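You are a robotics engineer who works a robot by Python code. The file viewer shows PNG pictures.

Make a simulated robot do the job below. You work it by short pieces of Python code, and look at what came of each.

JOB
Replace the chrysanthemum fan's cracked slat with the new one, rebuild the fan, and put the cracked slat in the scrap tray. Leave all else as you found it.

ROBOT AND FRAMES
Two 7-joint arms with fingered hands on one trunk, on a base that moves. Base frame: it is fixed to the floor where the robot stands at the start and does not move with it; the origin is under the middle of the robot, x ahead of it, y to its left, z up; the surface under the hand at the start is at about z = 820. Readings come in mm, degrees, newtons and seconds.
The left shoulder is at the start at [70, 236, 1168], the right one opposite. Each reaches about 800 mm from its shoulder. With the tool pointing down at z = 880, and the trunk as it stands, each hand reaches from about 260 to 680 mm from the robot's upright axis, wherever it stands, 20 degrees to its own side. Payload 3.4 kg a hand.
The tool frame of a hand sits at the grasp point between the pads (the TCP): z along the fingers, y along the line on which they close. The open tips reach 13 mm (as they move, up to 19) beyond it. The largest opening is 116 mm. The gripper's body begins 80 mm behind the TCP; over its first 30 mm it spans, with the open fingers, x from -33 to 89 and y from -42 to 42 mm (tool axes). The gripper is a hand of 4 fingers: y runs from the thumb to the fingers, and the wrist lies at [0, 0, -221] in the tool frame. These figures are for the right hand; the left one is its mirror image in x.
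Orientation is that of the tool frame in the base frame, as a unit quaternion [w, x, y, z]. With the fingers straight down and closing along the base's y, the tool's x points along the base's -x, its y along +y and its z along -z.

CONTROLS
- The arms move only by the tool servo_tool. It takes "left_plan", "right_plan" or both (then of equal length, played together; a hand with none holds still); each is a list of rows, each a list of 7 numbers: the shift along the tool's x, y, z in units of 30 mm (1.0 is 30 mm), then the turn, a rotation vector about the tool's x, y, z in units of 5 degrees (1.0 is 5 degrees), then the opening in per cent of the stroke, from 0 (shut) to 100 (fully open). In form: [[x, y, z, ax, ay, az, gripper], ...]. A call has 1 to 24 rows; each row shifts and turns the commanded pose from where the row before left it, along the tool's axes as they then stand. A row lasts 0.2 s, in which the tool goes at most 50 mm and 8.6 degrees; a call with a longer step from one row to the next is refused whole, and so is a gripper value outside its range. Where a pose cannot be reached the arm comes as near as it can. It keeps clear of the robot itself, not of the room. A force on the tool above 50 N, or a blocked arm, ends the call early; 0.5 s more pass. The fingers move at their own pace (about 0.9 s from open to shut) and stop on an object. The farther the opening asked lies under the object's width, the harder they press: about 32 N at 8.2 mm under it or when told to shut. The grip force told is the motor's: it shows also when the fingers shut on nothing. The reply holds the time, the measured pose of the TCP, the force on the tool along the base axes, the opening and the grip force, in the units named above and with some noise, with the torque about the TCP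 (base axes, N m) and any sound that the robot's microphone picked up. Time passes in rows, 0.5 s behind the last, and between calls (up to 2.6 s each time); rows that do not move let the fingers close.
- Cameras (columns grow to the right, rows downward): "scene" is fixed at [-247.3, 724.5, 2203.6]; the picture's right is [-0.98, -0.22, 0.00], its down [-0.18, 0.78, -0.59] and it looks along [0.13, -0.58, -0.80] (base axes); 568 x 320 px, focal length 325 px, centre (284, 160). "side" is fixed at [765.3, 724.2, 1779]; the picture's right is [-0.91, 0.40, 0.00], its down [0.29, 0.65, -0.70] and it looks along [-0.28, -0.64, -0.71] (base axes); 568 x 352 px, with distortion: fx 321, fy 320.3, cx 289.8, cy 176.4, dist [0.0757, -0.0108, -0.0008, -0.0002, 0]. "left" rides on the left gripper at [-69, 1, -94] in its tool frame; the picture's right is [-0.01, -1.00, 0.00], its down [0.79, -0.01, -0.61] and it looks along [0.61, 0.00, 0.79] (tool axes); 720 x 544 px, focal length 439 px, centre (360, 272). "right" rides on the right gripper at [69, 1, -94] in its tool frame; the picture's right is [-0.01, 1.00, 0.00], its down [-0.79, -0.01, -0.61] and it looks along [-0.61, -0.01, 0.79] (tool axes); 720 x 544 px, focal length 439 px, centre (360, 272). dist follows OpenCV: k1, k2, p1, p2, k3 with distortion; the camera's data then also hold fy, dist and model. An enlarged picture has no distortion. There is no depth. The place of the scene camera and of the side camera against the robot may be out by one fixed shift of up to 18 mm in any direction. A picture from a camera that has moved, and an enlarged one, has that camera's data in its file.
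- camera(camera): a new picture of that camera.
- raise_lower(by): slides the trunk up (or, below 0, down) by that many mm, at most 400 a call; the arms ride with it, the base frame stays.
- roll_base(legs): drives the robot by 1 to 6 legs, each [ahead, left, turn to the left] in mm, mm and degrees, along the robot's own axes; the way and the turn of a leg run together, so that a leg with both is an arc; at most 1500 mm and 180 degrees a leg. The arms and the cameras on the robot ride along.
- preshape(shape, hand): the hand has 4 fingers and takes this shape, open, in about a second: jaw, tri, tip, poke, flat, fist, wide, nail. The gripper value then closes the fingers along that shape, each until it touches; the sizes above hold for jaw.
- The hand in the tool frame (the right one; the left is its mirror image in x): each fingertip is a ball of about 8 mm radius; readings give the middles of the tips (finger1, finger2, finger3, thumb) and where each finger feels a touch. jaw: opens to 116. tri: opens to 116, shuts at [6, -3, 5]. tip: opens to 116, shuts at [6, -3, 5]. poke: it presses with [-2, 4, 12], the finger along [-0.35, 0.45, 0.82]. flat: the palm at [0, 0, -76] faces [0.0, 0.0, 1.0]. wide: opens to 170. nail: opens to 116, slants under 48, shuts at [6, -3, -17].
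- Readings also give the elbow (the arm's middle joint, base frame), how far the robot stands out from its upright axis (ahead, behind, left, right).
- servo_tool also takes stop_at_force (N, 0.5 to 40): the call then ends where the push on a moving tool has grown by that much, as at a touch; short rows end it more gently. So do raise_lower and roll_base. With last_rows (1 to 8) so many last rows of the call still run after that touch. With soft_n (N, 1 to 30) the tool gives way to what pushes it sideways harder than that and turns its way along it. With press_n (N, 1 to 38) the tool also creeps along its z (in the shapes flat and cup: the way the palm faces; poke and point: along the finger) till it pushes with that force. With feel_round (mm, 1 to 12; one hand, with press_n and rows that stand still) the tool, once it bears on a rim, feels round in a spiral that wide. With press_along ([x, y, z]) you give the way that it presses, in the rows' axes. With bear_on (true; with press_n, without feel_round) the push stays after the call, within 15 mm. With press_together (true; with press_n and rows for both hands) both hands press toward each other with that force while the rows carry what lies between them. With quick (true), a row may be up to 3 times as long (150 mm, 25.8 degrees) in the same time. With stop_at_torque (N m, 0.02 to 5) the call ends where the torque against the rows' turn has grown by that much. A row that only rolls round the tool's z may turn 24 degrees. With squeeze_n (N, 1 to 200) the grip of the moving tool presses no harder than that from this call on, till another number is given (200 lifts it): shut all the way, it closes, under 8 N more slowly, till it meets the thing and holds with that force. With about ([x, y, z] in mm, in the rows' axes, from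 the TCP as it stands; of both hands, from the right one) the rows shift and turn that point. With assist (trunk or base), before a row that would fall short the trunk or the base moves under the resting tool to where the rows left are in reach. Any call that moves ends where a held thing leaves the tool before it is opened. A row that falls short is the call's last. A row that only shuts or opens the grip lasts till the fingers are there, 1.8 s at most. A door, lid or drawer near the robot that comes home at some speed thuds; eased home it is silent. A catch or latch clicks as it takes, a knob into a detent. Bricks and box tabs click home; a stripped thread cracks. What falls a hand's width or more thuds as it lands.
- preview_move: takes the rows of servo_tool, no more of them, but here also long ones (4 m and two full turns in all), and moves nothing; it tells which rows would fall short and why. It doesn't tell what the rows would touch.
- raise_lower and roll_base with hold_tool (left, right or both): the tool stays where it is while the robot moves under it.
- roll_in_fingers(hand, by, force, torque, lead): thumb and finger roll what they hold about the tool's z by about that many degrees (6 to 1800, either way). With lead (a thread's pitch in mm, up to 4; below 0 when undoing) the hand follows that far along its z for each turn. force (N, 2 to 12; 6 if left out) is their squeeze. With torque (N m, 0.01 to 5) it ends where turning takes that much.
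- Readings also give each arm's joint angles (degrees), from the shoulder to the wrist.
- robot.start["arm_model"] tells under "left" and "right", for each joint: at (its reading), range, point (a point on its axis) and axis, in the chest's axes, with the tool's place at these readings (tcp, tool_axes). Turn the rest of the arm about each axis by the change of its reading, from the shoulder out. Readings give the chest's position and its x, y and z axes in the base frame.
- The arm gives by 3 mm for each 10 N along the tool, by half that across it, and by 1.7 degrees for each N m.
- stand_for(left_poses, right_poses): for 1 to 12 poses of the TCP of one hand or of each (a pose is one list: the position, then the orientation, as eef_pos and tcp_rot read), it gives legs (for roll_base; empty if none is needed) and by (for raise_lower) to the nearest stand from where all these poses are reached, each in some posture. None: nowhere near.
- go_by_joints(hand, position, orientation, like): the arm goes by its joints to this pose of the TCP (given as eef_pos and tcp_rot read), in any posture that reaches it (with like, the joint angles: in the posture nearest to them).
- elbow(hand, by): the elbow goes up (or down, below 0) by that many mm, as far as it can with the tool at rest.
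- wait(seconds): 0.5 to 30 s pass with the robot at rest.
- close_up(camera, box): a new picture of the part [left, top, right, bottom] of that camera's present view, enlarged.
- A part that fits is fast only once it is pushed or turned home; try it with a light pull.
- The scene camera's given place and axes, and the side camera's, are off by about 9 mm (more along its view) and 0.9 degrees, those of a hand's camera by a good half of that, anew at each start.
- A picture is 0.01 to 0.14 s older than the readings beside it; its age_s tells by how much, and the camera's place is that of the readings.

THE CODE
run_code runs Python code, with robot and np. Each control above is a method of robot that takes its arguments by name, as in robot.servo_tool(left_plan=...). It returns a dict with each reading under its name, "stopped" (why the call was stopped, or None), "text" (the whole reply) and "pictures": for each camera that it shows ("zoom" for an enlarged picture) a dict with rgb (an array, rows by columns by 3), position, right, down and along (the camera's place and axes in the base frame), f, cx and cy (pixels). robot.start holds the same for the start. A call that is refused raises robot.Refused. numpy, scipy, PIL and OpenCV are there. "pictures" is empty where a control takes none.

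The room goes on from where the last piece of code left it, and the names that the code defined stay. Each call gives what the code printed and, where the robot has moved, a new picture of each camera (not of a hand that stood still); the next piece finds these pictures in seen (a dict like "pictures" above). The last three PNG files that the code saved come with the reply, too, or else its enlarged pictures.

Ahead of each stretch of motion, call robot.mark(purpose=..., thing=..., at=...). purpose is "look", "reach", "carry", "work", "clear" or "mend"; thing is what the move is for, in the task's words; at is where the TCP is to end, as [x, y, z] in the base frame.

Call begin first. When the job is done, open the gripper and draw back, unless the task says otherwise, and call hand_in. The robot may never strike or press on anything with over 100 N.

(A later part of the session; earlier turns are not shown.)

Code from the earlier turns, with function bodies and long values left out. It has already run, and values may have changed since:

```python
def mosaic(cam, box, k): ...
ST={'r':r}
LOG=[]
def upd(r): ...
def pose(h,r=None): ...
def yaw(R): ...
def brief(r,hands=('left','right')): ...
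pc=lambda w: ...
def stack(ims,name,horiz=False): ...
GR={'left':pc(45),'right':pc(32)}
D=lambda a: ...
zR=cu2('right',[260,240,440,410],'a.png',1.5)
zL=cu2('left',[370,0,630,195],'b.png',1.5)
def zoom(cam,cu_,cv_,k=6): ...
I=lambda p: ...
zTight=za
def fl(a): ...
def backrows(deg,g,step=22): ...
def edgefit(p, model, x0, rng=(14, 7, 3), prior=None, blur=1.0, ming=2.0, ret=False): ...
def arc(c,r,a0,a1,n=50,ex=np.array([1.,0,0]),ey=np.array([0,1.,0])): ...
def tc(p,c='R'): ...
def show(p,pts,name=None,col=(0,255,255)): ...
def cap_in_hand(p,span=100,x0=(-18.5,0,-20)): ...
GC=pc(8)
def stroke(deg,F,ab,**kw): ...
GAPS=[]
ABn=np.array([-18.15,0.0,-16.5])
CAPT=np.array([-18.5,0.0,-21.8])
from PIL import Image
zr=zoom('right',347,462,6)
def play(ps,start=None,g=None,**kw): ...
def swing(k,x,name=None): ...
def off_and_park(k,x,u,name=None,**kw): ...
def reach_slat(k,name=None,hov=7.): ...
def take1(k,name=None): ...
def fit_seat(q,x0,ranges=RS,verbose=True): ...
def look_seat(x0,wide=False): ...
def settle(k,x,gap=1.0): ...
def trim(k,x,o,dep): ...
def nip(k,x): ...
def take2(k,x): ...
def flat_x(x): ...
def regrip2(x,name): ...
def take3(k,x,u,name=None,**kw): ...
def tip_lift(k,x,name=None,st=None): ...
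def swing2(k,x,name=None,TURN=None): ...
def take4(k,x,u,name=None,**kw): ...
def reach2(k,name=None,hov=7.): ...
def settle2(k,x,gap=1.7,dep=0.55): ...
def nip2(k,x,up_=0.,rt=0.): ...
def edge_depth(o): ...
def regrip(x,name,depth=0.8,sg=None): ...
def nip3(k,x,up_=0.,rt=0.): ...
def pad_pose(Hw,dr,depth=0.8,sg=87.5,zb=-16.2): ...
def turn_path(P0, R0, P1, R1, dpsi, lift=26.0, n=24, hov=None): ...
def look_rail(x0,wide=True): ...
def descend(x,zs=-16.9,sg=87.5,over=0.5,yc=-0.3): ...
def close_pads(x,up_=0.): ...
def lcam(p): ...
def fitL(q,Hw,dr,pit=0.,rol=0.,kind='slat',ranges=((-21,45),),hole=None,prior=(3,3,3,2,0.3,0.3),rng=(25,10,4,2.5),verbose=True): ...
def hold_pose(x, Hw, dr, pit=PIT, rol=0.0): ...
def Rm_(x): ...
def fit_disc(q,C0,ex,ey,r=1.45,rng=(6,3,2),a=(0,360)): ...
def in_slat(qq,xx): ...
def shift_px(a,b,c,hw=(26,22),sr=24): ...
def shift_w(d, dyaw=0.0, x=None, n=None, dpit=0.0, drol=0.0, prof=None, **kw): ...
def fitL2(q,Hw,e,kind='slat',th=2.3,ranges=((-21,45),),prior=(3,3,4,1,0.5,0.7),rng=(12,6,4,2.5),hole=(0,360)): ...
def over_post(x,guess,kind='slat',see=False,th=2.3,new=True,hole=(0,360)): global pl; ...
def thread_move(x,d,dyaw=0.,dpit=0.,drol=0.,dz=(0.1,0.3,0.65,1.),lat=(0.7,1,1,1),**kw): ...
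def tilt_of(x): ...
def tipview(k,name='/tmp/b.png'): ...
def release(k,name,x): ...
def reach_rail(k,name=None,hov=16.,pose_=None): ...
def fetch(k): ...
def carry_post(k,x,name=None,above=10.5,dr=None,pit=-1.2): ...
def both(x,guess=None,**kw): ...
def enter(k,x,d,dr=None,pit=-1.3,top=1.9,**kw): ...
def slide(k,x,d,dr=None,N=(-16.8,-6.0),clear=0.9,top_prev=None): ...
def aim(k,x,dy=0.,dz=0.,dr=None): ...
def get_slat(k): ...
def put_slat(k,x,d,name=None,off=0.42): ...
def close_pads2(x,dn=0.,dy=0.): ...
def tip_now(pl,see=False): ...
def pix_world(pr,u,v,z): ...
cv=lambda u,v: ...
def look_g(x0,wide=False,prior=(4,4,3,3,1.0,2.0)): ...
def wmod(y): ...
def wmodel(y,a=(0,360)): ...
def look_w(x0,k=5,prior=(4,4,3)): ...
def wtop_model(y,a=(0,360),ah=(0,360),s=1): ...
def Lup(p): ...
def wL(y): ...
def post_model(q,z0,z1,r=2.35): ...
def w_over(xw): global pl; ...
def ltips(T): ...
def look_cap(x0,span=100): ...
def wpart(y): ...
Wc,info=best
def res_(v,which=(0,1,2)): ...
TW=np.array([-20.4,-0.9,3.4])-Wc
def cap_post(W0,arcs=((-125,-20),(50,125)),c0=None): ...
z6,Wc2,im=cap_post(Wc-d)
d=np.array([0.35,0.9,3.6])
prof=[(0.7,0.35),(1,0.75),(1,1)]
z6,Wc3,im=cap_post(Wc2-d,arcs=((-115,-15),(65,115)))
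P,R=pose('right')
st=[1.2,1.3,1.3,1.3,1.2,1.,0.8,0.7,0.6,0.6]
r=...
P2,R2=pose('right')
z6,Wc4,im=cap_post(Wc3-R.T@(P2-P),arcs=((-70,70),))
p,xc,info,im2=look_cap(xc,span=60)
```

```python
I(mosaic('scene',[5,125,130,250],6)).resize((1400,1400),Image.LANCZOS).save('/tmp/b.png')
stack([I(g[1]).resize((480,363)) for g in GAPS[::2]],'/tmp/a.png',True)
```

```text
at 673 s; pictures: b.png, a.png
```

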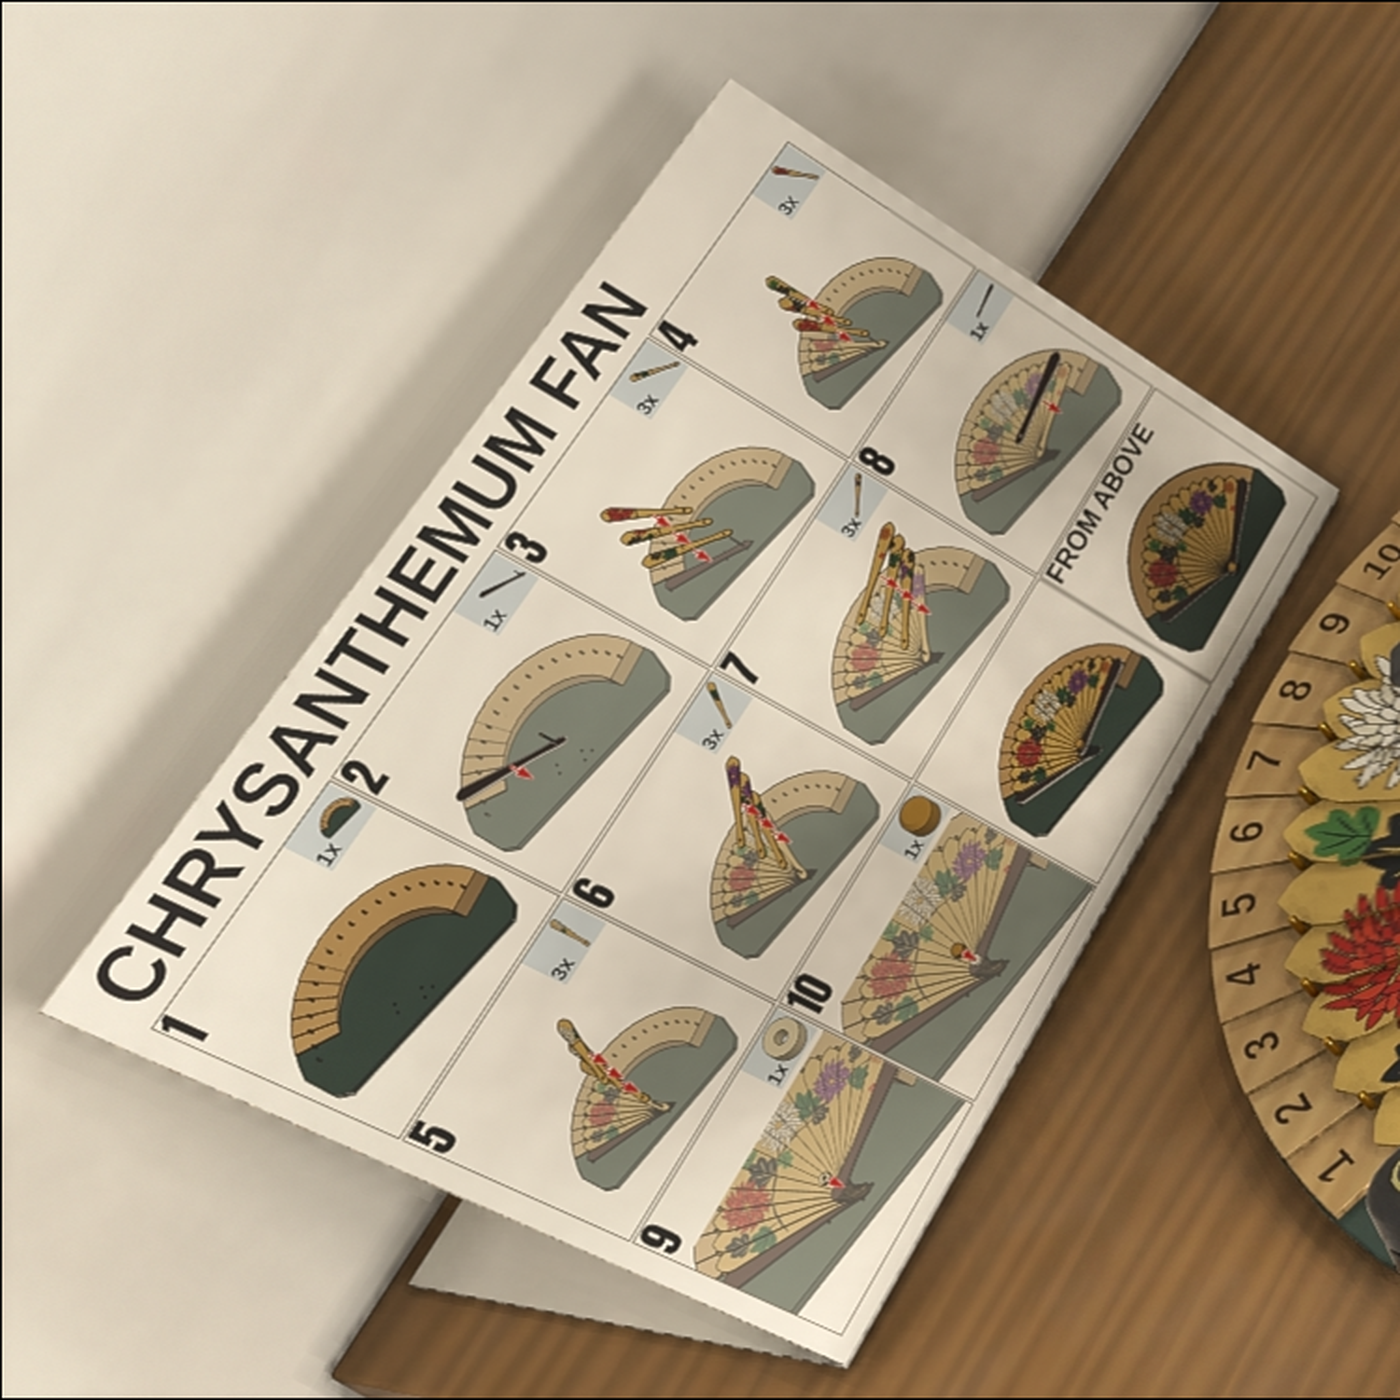

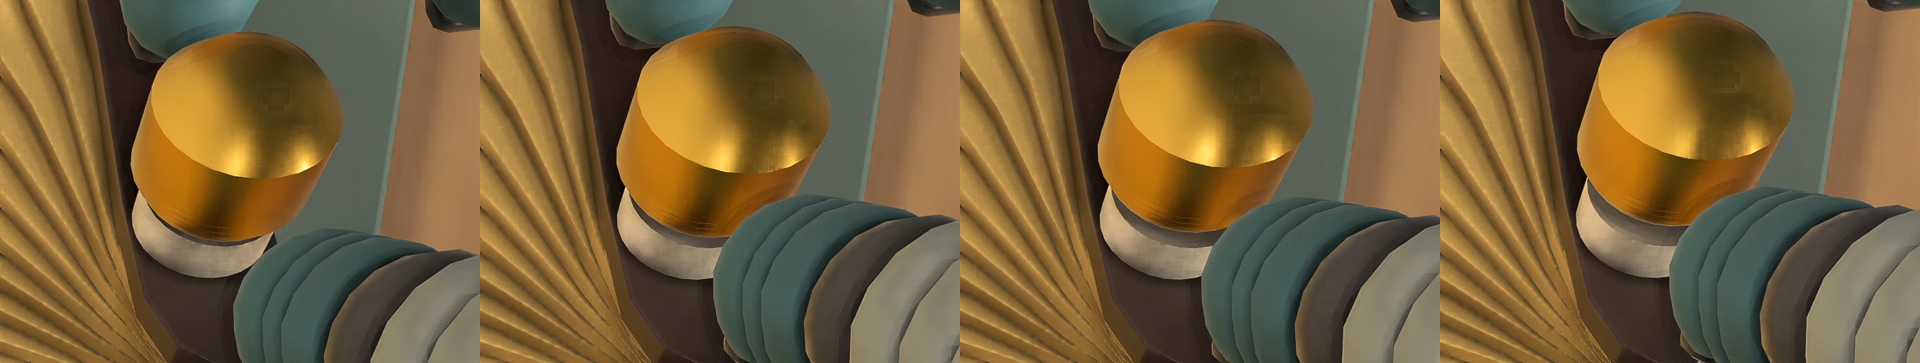

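```python
def gap_now(span=60):
    z=zoom('right',349,352,4);q=tc(z);x_,info,im=cap_in_hand(z,span,xc)
    best=None
    for h0 in (11.5,13,14.5):
        h,inf=edgefit(q,lambda y:arc([x_[0],x_[1],x_[2]+y[0]+5.5],8.,-50,50,30),[h0],rng=(12,5,3),prior=(3,))
        if best is None or inf['inl']>best[1]['inl']: best=(h,inf)
    print('cap',x_,info,'| rim above washer top %.2f'%best[0][0],best[1]);return x_,best[0][0],z
_,g0_,z=gap_now();SCREW=[(0,g0_)];TURNED_ON=0
r=stroke(-180,-2.2,ABn);TURNED_ON+=180;print(r['left_wrist_force'])
x_,g_1,z=gap_now();zl_=zoom('left',512,85,4);stack([I(z),I(zl_)],'/tmp/a.png',True)
```

```text
cap [-18.19  -0.14 -23.46] {'n': 50, 'inl': 50, 'med': 0.21} | rim above washer top 13.92 {'n': 30, 'inl': 25, 'med': 0.59}
t 678.3 stopped None
  right [451.5  95.9 872.3] yaw -153.18 z [-0.0, 0.002, -1.0] F [-1.7, -0.1, 1.6] T [0.01, -0.03, 0.04] w 7.4 g 0.1
    tips [[18.3, 11.5, -17.5], [-19.6, 11.8, -17.2], [-18.8, -13.5, -17.1], [19.2, -12.1, -17.6]] q [61.2, -3.8, -78.3, 90.4, -119.6, 102.0, 161.3]
  | left_still pressing with: 8
  | left_touch: [-, [20.9, 2.1, 8.9], -, -]
  | right_touch: [-, [-19.2, 8.7, -16.5], [-18.7, -9.1, -16.6], -]
  | right joints allow a turn about the tool's z of: [20.0, -340.0]
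axis moved [ 0.29  0.45 -0.9 ]
[1.4, 0.6, 7.4]
cap [-17.47  -0.14 -25.02] {'n': 50, 'inl': 50, 'med': 0.22} | rim above washer top 13.27 {'n': 25, 'inl': 11, 'med': 1.26}
at 678 s; pictures: scene, right, side, a.png
```

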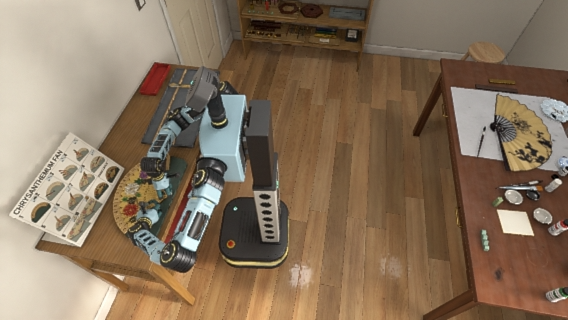

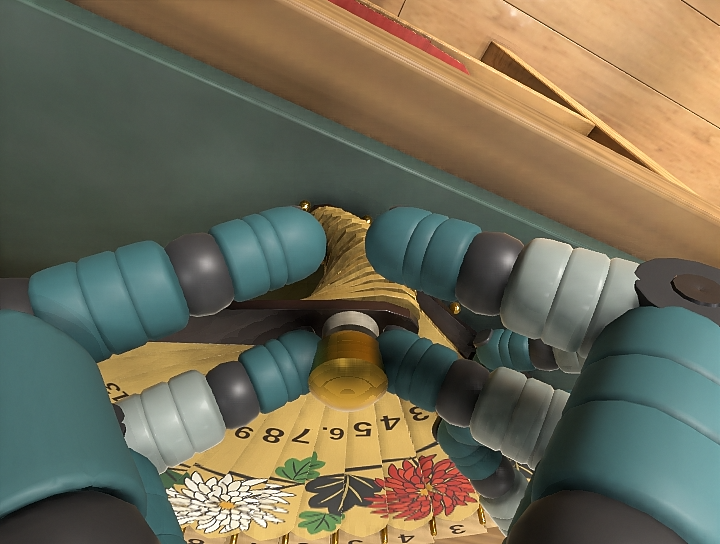

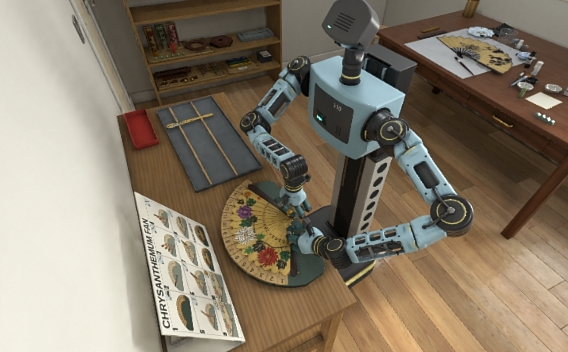

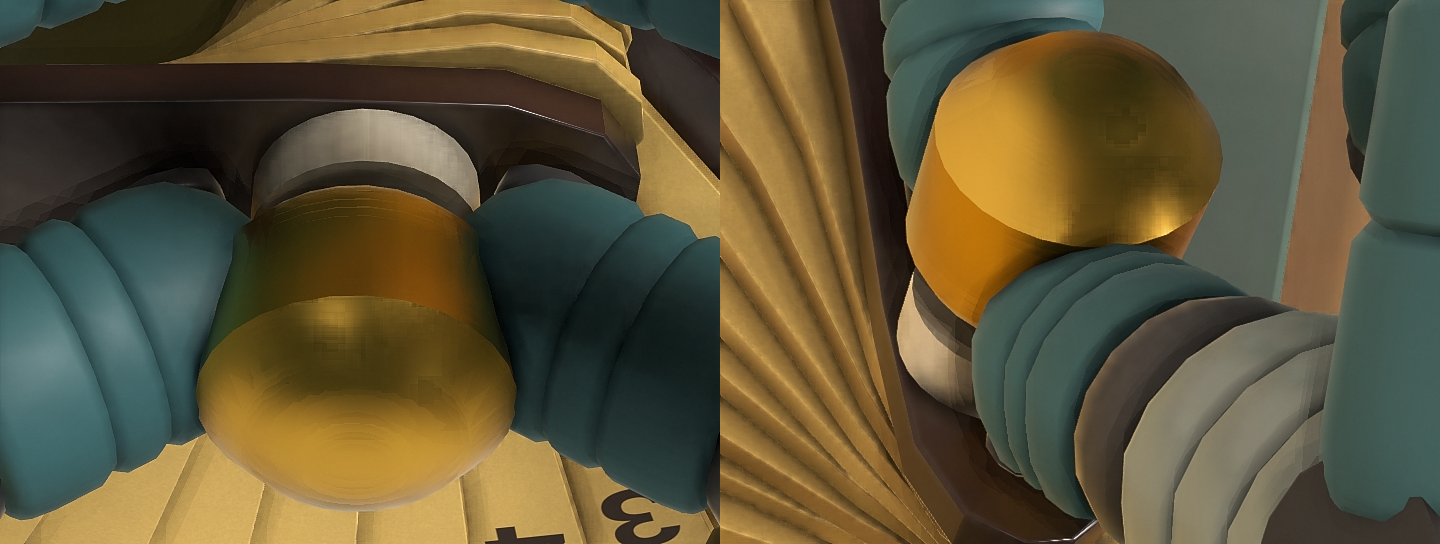

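```python
def rewind2(deg,up=0.,dxy=(0,0)):
    P,R=pose('right');go=pc(30);a=yaw(R)+deg
    robot.mark(purpose='reach',thing='cap: new grip for the next stroke',at=(P+R@np.array([ABn[0],0,0])-ABn[0]*D(a)+[0,0,up]).tolist())
    b=backrows(deg,go);b[0][2]=-up/30;b[0][0]=dxy[0]/30;b[0][1]=dxy[1]/30
    r=upd(robot.servo_tool(right_plan=[[0]*6+[go]]+b,about=fl(ABn),quick=True));GR['right']=go
    assert r['stopped'] is None,r['stopped'];return r
r=rewind2(180,up=CAPT[2]-x_[2]);brief(r,('right',))
xc=CAPT.copy();x_,g_1,z=gap_now(100);SCREW.append((TURNED_ON,g_1));I(z).save('/tmp/a.png')
```

```text
t 681.5 stopped None
  right [484.5 112.3 873.9] yaw 26.71 z [-0.004, 0.001, -1.0] F [0.4, 0.1, 0.7] T [0.02, 0.0, 0.01] w 29.3 g 0.0
    tips [[19.0, 22.6, -16.7], [-18.5, 23.5, -17.1], [-18.6, -22.7, -16.9], [18.5, -24.0, -16.7]] q [77.5, -5.3, -90.3, 80.8, -102.3, 88.6, -20.4]
  | left_still pressing with: 8
  | left_touch: [-, [21.1, 3.1, 9.3], -, -]
  | right joints allow a turn about the tool's z of: [200.0, -150.0]
cap [-17.48  -0.64 -22.6 ] {'n': 50, 'inl': 47, 'med': 0.31} | rim above washer top 13.36 {'n': 30, 'inl': 30, 'med': 0.32}
at 681 s; pictures: scene, right, side, a.png
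```

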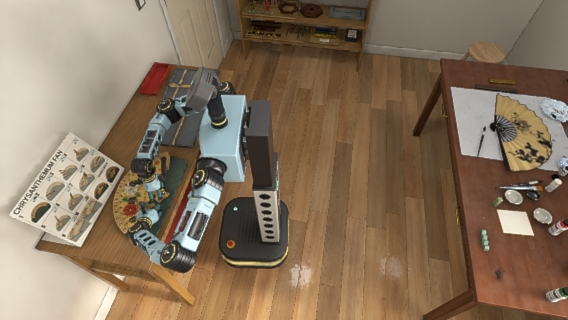

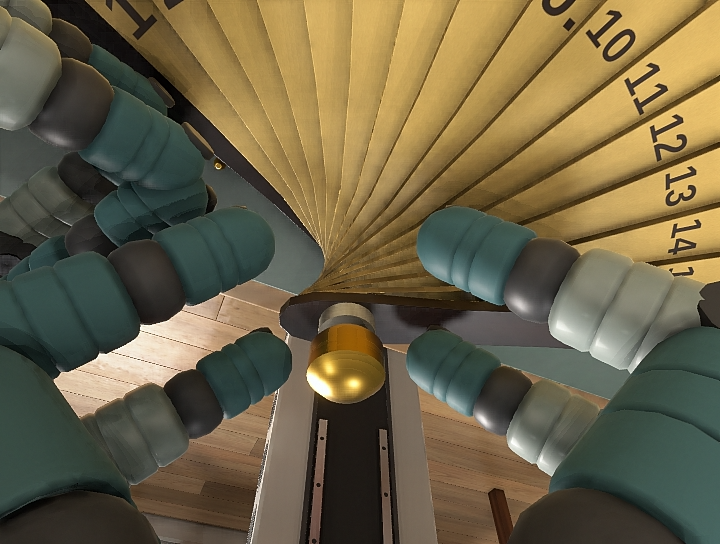

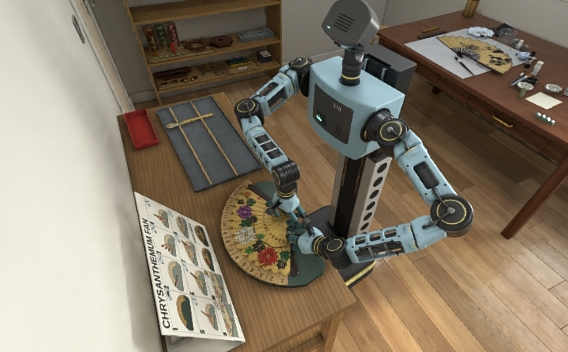

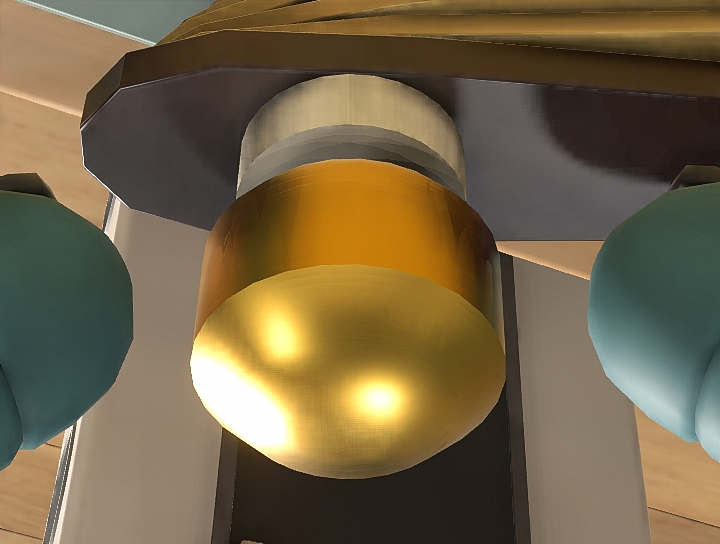

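```python
def grip_cap(x_,zt=-21.3):
    d=x_-np.array([CAPT[0],CAPT[1],zt]);P,R=pose('right');assert np.linalg.norm(d)<5
    robot.mark(purpose='reach',thing='cap',at=(P+R@d).tolist())
    r=upd(robot.servo_tool(right_plan=[fl(np.r_[d/30,0,0,0,pc(27)]),[0]*6+[GC]],squeeze_n=20));GR['right']=GC
    z=zoom('right',349,358,4);x2,info,im=cap_in_hand(z,60,CAPT);print('gripped',x2,info,r['right_wrist_force'],r['right_grip_width'],r['right_grasp_force'])
    return x2
def cycle(x_,F=-1.5,tq=0.13):
    global TURNED_ON
    grip_cap(x_);a0=yaw(pose('right')[1]);deg=-((a0+153)%360)
    r=stroke(deg,F,ABn,stop_at_torque=tq);a1=yaw(pose('right')[1]);TURNED_ON+=(a0-a1)%360
    z=zoom('right',349,358,4);x2,info,im=cap_in_hand(z,80,CAPT);print('after stroke',x2,info,'turned',TURNED_ON,'left',r['left_wrist_force'])
    if r['stopped']: return None,z
    rewind2(180,up=-21.3-x2[2]+0.5)
    x3,g,z=gap_now(100);SCREW.append((TURNED_ON,g));return x3,z
ims=[]
for i in range(2):
    x_,z=cycle(x_);ims.append(I(z))
    if x_ is None: break
print(np.round(SCREW,2).tolist());stack(ims,'/tmp/a.png',True)
```

```text
gripped [-18.59   0.53 -21.83] {'n': 50, 'inl': 49, 'med': 0.17} [-0.2, 0.1, -1.8] 11.2 10.8
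t 688.7 stopped None
  right [451.   96.2 872.6] yaw -153.07 z [-0.001, 0.004, -1.0] F [-2.7, -2.4, 1.1] T [0.06, -0.02, -0.01] w 11.4 g 13.0
    tips [[18.6, 6.0, -22.9], [-19.4, 14.7, -19.0], [-19.0, -14.4, -18.5], [18.7, -10.7, -21.1]] q [64.4, -3.3, -80.6, 90.5, -115.9, 99.8, 162.4]
  | left_still pressing with: 8
  | left_touch: [-, [21.2, 2.4, 9.4], -, -]
  | right_touch: [-, [-19.5, 10.4, -18.8], [-18.5, -9.1, -19.1], -]
  | right joints allow a turn about the tool's z of: [20.0, -330.0]
axis moved [-1.55 -1.07 -2.93]
after stroke [-18.28   0.61 -22.89] {'n': 50, 'inl': 42, 'med': 0.2} turned 359.5546419669402 left [1.3, 0.5, 7.7]
cap [-18.44  -0.87 -23.18] {'n': 50, 'inl': 48, 'med': 0.26} | rim above washer top 12.73 {'n': 30, 'inl': 30, 'med': 0.25}
gripped [-19.14   0.37 -21.71] {'n': 50, 'inl': 50, 'med': 0.2} [1.4, -1.3, -2.9] 11.7 14.9
t 699.2 stopped None
  right [452.3  96.1 873.4] yaw -152.93 z [-0.003, 0.003, -1.0] F [-3.3, -3.6, 0.5] T [0.1, -0.09, 0.01] w 11.5 g 13.5
    tips [[19.2, 5.6, -23.4], [-19.8, 15.1, -19.4], [-19.5, -14.4, -19.3], [19.5, -10.2, -21.6]] q [68.1, -3.0, -83.8, 90.1, -112.0, 96.6, 163.6]
  | left_still pressing with: 8
  | left_touch: [-, [20.9, 1.7, 8.9], -, -]
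  | right_touch: [-, [-19.3, 9.4, -19.4], [-17.6, -9.5, -19.3], -]
  | right joints allow a turn about the tool's z of: [10.0, -330.0]
axis moved [-0.18 -1.38 -1.19]
after stroke [-18.02   0.25 -23.22] {'n': 49, 'inl': 43, 'med': 0.25} turned 539.443159751519 left [2.4, 1.0, 8.1]
cap [-18.53   0.57 -21.22] {'n': 50, 'inl': 50, 'med': 0.27} | rim above washer top 12.27 {'n': 30, 'inl': 30, 'med': 0.23}
[[0.0, 13.92], [180.0, 13.36], [359.55, 12.73], [539.44, 12.27]]
at 703 s; pictures: scene, side, a.png
```

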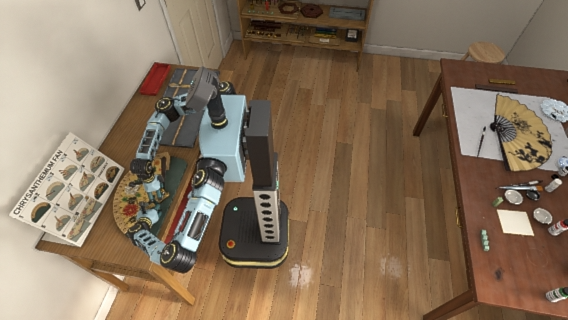

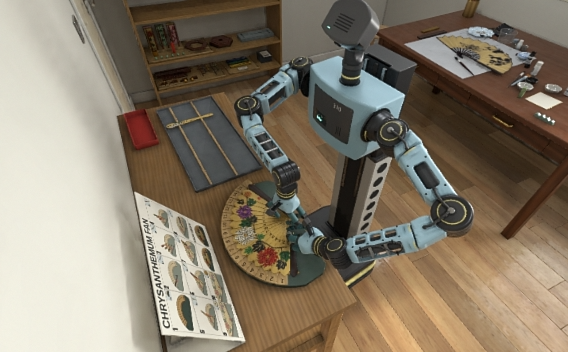

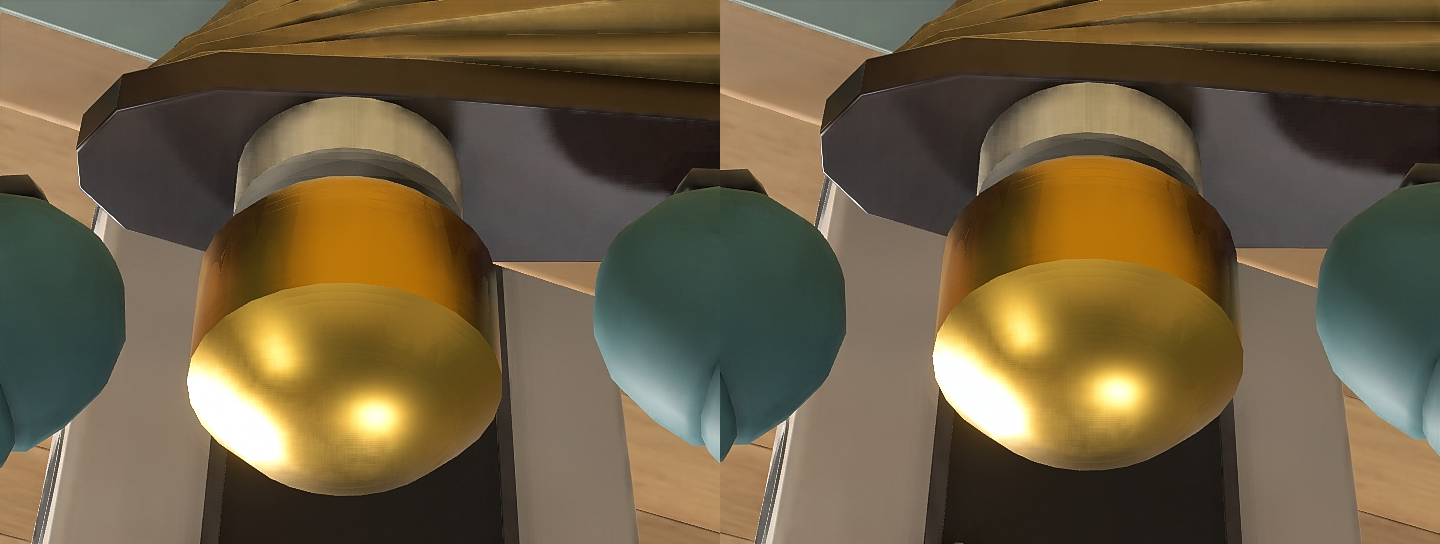

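```python
def cycle(x_,F=-1.5,tq=0.11):
    global TURNED_ON
    x1=grip_cap(x_);a0=yaw(pose('right')[1]);deg=-((a0+153)%360);ab=np.array([np.clip(x1[0]-0.35,-19.6,-18.),np.clip(x1[1],-0.6,0.6),-16.5])
    r=stroke(deg,F,ab,stop_at_torque=tq);a1=yaw(pose('right')[1]);TURNED_ON+=(a0-a1)%360
    z=zoom('right',349,358,4);x2,info,im=cap_in_hand(z,80,CAPT);print('after stroke',x2,info,'turned',TURNED_ON,'left',r['left_wrist_force'])
    if r['stopped']: return None,z
    rewind2(180,up=-21.3-x2[2]+0.5)
    x3,g,z=gap_now(100);SCREW.append((TURNED_ON,g));return x3,z
ims=[]
for i in range(2):
    x_,z=cycle(x_);ims.append(I(z))
    if x_ is None: break
print(np.round(SCREW,2).tolist());stack(ims,'/tmp/a.png',True)
```

```text
gripped [-18.3   -0.27 -21.95] {'n': 50, 'inl': 50, 'med': 0.21} [-0.7, 0.8, -2.1] 12.1 14.2
t 710.8 stopped None
  right [451.7  97.4 872.3] yaw -152.82 z [-0.001, -0.002, -1.0] F [-0.9, -0.9, 1.2] T [0.01, -0.02, 0.0] w 12.0 g 14.0
    tips [[18.2, 6.6, -22.4], [-19.3, 14.0, -19.4], [-20.0, -15.5, -19.1], [18.3, -9.9, -20.6]] q [70.9, -2.9, -86.3, 90.1, -109.3, 94.5, 164.7]
  | left_still pressing with: 8
  | left_touch: [-, [21.7, 2.0, 8.5], -, -]
  | right_touch: [-, [-19.3, 9.0, -19.0], [-18.6, -8.9, -19.0], -]
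  | right joints allow a turn about the tool's z of: [10.0, -340.0]
axis moved [ 0.01  1.71 -1.87]
after stroke [-18.38  -0.16 -22.88] {'n': 49, 'inl': 43, 'med': 0.22} turned 719.4433636197548 left [1.2, 0.1, 8.3]
cap [-16.89   0.71 -22.25] {'n': 50, 'inl': 50, 'med': 0.22} | rim above washer top 11.92 {'n': 30, 'inl': 23, 'med': 0.72}
gripped [-18.53  -0.41 -21.23] {'n': 50, 'inl': 49, 'med': 0.18} [-0.2, 1.5, -0.7] 12.6 15.0
t 721.2 stopped None
  right [451.9  96.5 872.8] yaw -152.82 z [0.0, -0.002, -1.0] F [-1.2, -1.3, 0.7] T [0.03, -0.03, -0.01] w 11.9 g 14.4
    tips [[18.4, 5.8, -23.3], [-19.3, 13.1, -18.9], [-18.7, -14.1, -19.1], [19.1, -10.1, -20.6]] q [73.1, -2.8, -88.2, 90.2, -107.0, 92.5, 165.3]
  | left_still pressing with: 8
  | left_touch: [-, [21.4, 1.8, 8.7], -, -]
  | right_touch: [-, [-18.8, 8.9, -20.0], [-18.4, -9.7, -19.4], -]
  | right joints allow a turn about the tool's z of: [10.0, -340.0]
axis moved [ 0.61 -0.36 -2.21]
after stroke [-18.55  -0.19 -22.4 ] {'n': 47, 'inl': 44, 'med': 0.27} turned 899.0824126158315 left [0.6, 1.4, 8.5]
cap [-17.04   0.48 -21.8 ] {'n': 50, 'inl': 50, 'med': 0.3} | rim above washer top 11.52 {'n': 30, 'inl': 23, 'med': 0.73}
[[0.0, 13.92], [180.0, 13.36], [359.55, 12.73], [539.44, 12.27], [719.44, 11.92], [899.08, 11.52]]
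at 725 s; pictures: scene, side, a.png
```

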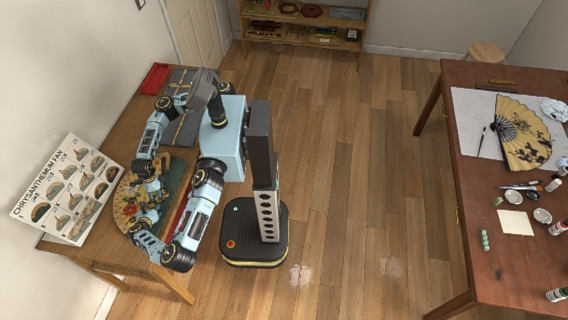

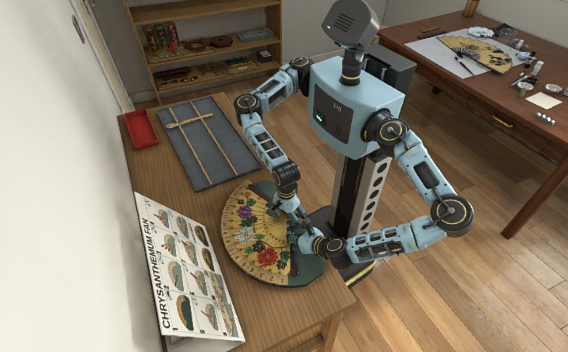

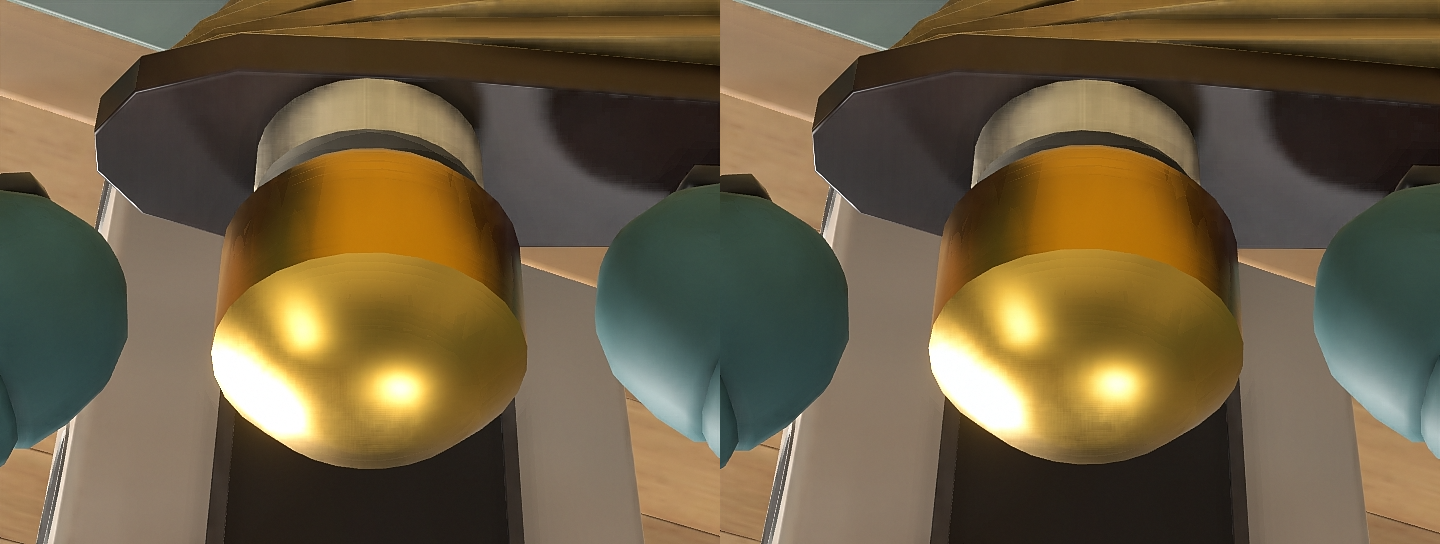

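```python
def cycle(x_,F=-1.3,tq=0.10,zt=-20.8):
    global TURNED_ON
    x1=grip_cap(x_,zt);a0=yaw(pose('right')[1]);deg=-((a0+153)%360);ab=np.array([np.clip(x1[0]-0.35,-19.6,-18.),np.clip(x1[1],-0.6,0.6),-16.5])
    r=stroke(deg,F,ab,stop_at_torque=tq);a1=yaw(pose('right')[1]);TURNED_ON+=(a0-a1)%360
    z=zoom('right',349,358,4);x2,info,im=cap_in_hand(z,80,CAPT);print('after stroke',x2,info,'turned',TURNED_ON,'left',r['left_wrist_force'])
    if r['stopped'] or r['right_wrist_torque'][2]>0.07: return None,z
    rewind2(180,up=zt-x2[2]+0.5,dxy=(1.,0.3))
    x3,g,z=gap_now(100);SCREW.append((TURNED_ON,g));return x3,z
ims=[]
for i in range(2):
    x_,z=cycle(x_);ims.append(I(z))
    if x_ is None: break
print(np.round(SCREW,2).tolist());stack(ims,'/tmp/a.png',True)
```

```text
gripped [-18.85  -0.4  -20.57] {'n': 50, 'inl': 50, 'med': 0.19} [0.4, -1.0, -2.4] 11.8 13.8
t 731.9 stopped None
  right [450.2  96.6 871.5] yaw -152.82 z [0.001, 0.002, -1.0] F [-0.3, -0.1, 0.4] T [0.0, -0.04, 0.06] w 11.0 g 13.4
    tips [[18.3, 5.4, -23.4], [-18.7, 13.6, -18.8], [-19.5, -14.5, -18.6], [19.0, -10.2, -21.2]] q [74.7, -2.4, -89.6, 90.6, -105.5, 90.9, 165.8]
  | left_still pressing with: 8
  | left_touch: [-, [21.2, 2.2, 8.4], -, -]
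  | right_touch: [-, [-18.8, 8.5, -19.1], [-18.4, -10.1, -19.9], -]
  | right joints allow a turn about the tool's z of: [10.0, -340.0]
axis moved [-0.6  -0.53 -3.47]
after stroke [-18.82  -0.27 -22.24] {'n': 47, 'inl': 39, 'med': 0.23} turned 1078.7216372787043 left [0.4, 0.0, 8.9]
cap [-14.45   0.87 -21.08] {'n': 50, 'inl': 50, 'med': 0.29} | rim above washer top 11.15 {'n': 30, 'inl': 18, 'med': 1.03}
gripped [-19.47   0.34 -19.07] {'n': 50, 'inl': 50, 'med': 0.19} [-0.1, -0.5, 2.6] 9.4 0.0
t 742.8 stopped None
  right [450.3  95.  874. ] yaw -152.93 z [0.003, -0.003, -1.0] F [-1.6, 0.5, 0.6] T [-0.04, -0.03, 0.08] w 8.6 g 0.0
    tips [[19.0, 11.7, -18.2], [-19.2, 14.2, -16.8], [-19.1, -13.6, -16.9], [19.0, -11.5, -16.6]] q [76.5, -2.5, -90.9, 90.6, -103.6, 89.9, 166.4]
  | left_still pressing with: 8
  | left_touch: [-, [21.0, 2.1, 8.8], -, -]
  | right_touch: [-, [-18.9, 9.2, -17.2], [-17.9, -9.3, -16.8], -]
  | right joints allow a turn about the tool's z of: [20.0, -340.0]
axis moved [ 0.35  0.03 -2.01]
after stroke [-19.57   0.11 -20.27] {'n': 45, 'inl': 37, 'med': 0.27} turned 1259.0556802040396 left [0.5, -0.1, 8.4]
[[0.0, 13.92], [180.0, 13.36], [359.55, 12.73], [539.44, 12.27], [719.44, 11.92], [899.08, 11.52], [1078.72, 11.15]]
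at 743 s; pictures: scene, right, side, a.png
```

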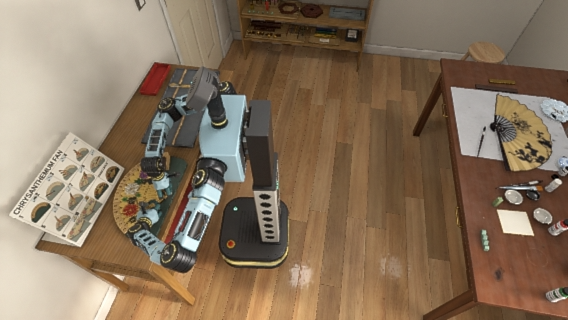

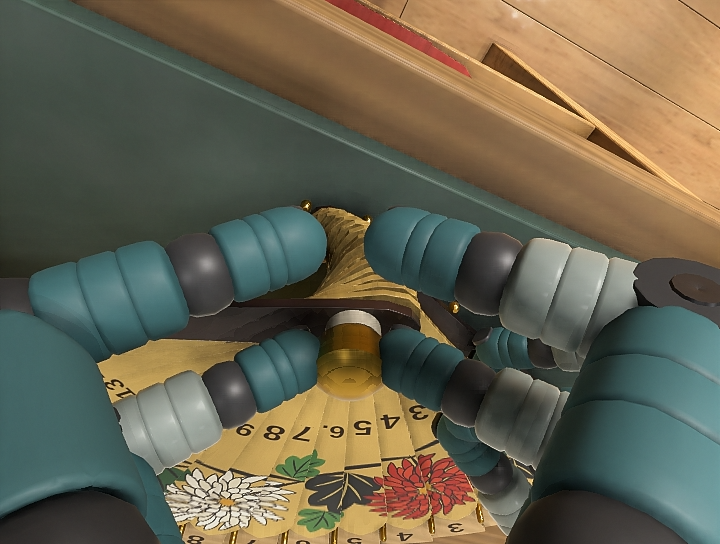

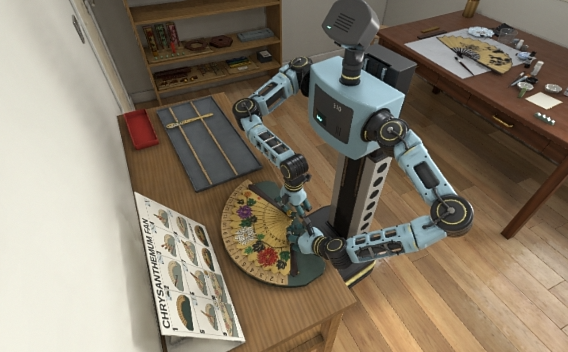

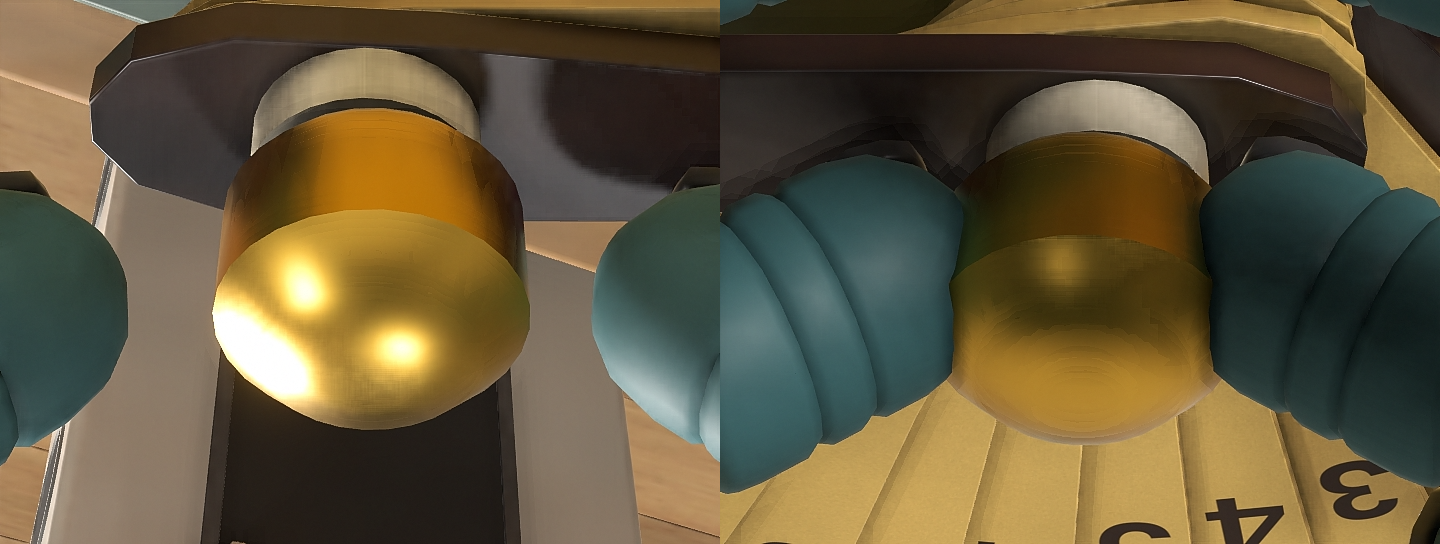

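```python
rewind2(180,up=-0.5,dxy=(-1.0,-0.3));x_,g,z1=gap_now(100);SCREW.append((TURNED_ON,g))
def last_stroke(x_,F=-1.3,tq=0.10,zt=-21.0):
    global TURNED_ON
    x1=grip_cap(x_,zt);a0=yaw(pose('right')[1]);deg=-((a0+153)%360);ab=np.array([np.clip(x1[0]-0.35,-19.6,-18.),np.clip(x1[1],-0.6,0.6),-16.5])
    r=stroke(deg,F,ab,stop_at_torque=tq);a1=yaw(pose('right')[1]);TURNED_ON+=(a0-a1)%360
    z=zoom('right',349,358,4);x2,info,im=cap_in_hand(z,80,CAPT);print('after stroke',x2,info,'turned',TURNED_ON,'left',r['left_wrist_force'],r['left_wrist_torque'])
    return r,x2,z
r,x2,z2=last_stroke(x_);print(np.round(SCREW,2).tolist());stack([I(z1),I(z2)],'/tmp/a.png',True)
```

```text
cap [-16.27  -0.62 -21.58] {'n': 50, 'inl': 48, 'med': 0.24} | rim above washer top 11.13 {'n': 30, 'inl': 15, 'med': 1.18}
gripped [-18.78   0.26 -20.59] {'n': 50, 'inl': 49, 'med': 0.2} [0.4, -0.9, -1.6] 12.1 15.4
t 753.7 stopped stopped in row 23 (right hand): the torque grew by the amount asked; the commanded pose is now the measured one
  right [451.6  94.5 872.3] yaw -152.71 z [0.001, -0.004, -1.0] F [0.4, 0.7, 1.4] T [0.0, -0.01, 0.14] w 11.4 g 14.6
    tips [[18.8, 7.5, -23.1], [-18.7, 15.1, -19.3], [-19.3, -14.2, -18.8], [18.4, -9.5, -21.1]] q [77.4, -2.6, -92.0, 90.4, -102.7, 88.8, 166.2]
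  | left_still pressing with: 8
  | left_touch: [-, [20.7, 2.8, 9.3], -, -]
  | right_touch: [-, [-18.4, 9.3, -19.4], [-18.5, -9.8, -19.0], -]
  | right joints allow a turn about the tool's z of: [20.0, -340.0]
  | stopped in row 23 (right hand): the torque grew by the amount asked; the commanded pose is now the measured one
axis moved [-0.29 -0.24 -1.75]
after stroke [-20.95   0.12 -19.69] {'n': 50, 'inl': 36, 'med': 0.57} turned 1438.6943487939695 left [0.7, 0.2, 8.7] [0.04, -0.03, 0.01]
[[0.0, 13.92], [180.0, 13.36], [359.55, 12.73], [539.44, 12.27], [719.44, 11.92], [899.08, 11.52], [1078.72, 11.15], [1259.06, 11.13]]
at 754 s; pictures: scene, right, side, a.png
```

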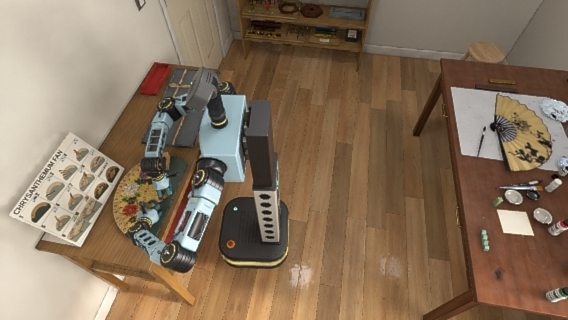

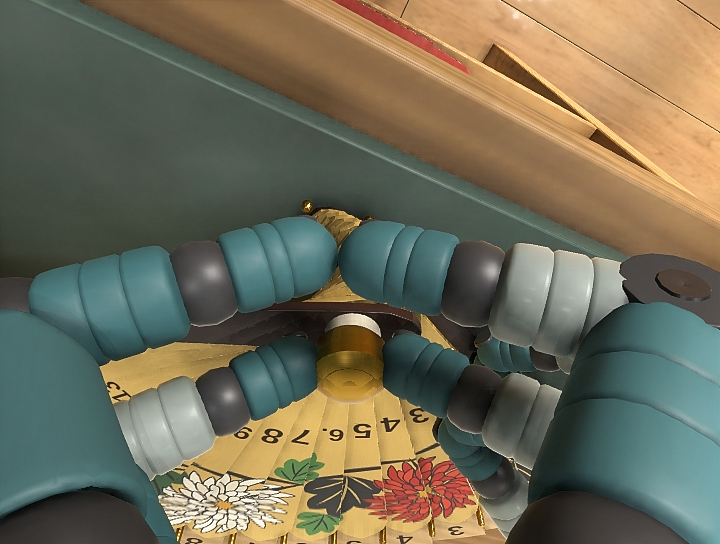

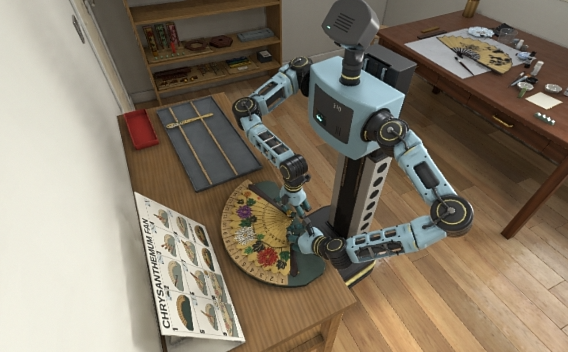

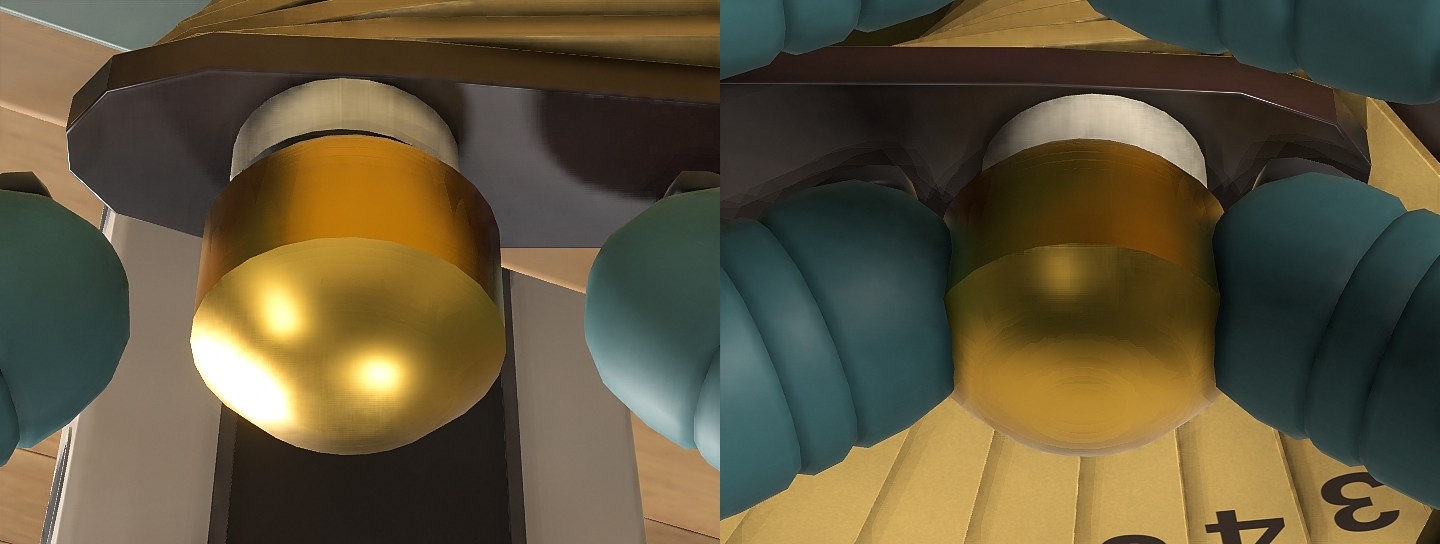

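```python
for i in range(21,35):
    r=LOG[i];print(i,'psi %.1f'%yaw(pose('right',r)[1]),r['right_wrist_force'],r['right_wrist_torque'],r['stopped'],[l for l in r['text'].split('\n') if 'sound' in l or 'hear' in l or 'click' in l])
print(ST['r']['text'][-600:])
zn=zoom('left',512,95,6);print(zTight['cx'],zTight['cy'],zTight['f'],zL['cx'],zL['cy'],zL['f'])
stack([I(zTight),I(zL),I(zn).crop((100,0,620,544))],'/tmp/a.png',True)
stack([I(zR),I(zr),I(zoom('right',349,340,6)).crop((100,0,620,544))],'/tmp/b.png',True)
```

```text
21 psi -55.0 [-1.0, -1.2, 3.6] [0.01, 0.02, -0.01] None []
22 psi -55.2 [-0.3, 1.1, -7.2] [-0.11, -0.1, -0.04] stopped in row 6 (right hand): the force on the tool changed by as much as was asked; the commanded pose now lies on the row's line, as far along as the tool got []
23 psi -55.2 [-2.0, -0.2, -6.3] [-0.09, -0.07, -0.01] None []
24 psi -55.2 [-0.9, 0.9, -3.4] [-0.09, -0.08, -0.05] stopped in row 6 (right hand): the force on the tool changed by as much as was asked; the commanded pose now lies on the row's line, as far along as the tool got []
25 psi -55.2 [-0.8, 2.0, -3.9] [-0.05, -0.09, -0.07] None []
26 psi -54.9 [0.6, 1.5, -21.1] [-0.33, -0.22, 0.04] None []
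27 psi -35.2 [-0.2, 1.1, -5.2] [-0.08, -0.06, -0.02] None []
28 psi -8.9 [-0.1, -1.4, -6.0] [0.0, -0.12, 0.03] None []
29 psi -79.1 [0.9, -1.4, -1.9] [-0.03, 0.01, 0.11] stopped in row 15 (right hand): the torque grew by the amount asked; the commanded pose is now the measured one []
30 psi -78.8 [-0.7, -2.5, -0.8] [0.05, 0.02, 0.1] None []
31 psi 27.3 [-2.3, -5.1, -2.2] [0.08, -0.11, 0.03] None []
32 psi -152.8 [-0.3, -0.2, 0.0] [0.02, 0.01, 0.0] None []
33 psi -153.2 [0.1, -1.3, -2.0] [-0.02, 0.05, 0.01] None []
34 psi 27.0 [1.8, -0.5, -1.5] [0.0, -0.08, 0.02] None []
ight_touch: [-, [-18.4, 9.3, -19.4], [-18.5, -9.8, -19.0], -]
right_joint angles: [77.4, -2.6, -92.0, 90.4, -102.7, 88.8, 166.2]
right_elbow: [492.5, -208.5, 1108.2]
right joints allow a turn about the tool's z of: [20.0, -340.0]
trunk travel left (down, up): [-674.0, 266.0]
robot x, y, heading: [128.0, -75.8, 10.3]
stands out: [441.0, 263.0, 565.0, 289.0]
chest position: [130.8, -72.7, 1166.9]
chest axes: [[0.9843, 0.1763, -0.0017], [-0.1763, 0.9843, -0.0014], [0.0014, 0.0017, 1.0]]
stopped in row 23 (right hand): the torque grew by the amount asked; the commanded pose is now the measured one
-552.0 1274.0 2631.4 -27.7 753.2 1214.5
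at 754 s; pictures: a.png, b.png
```

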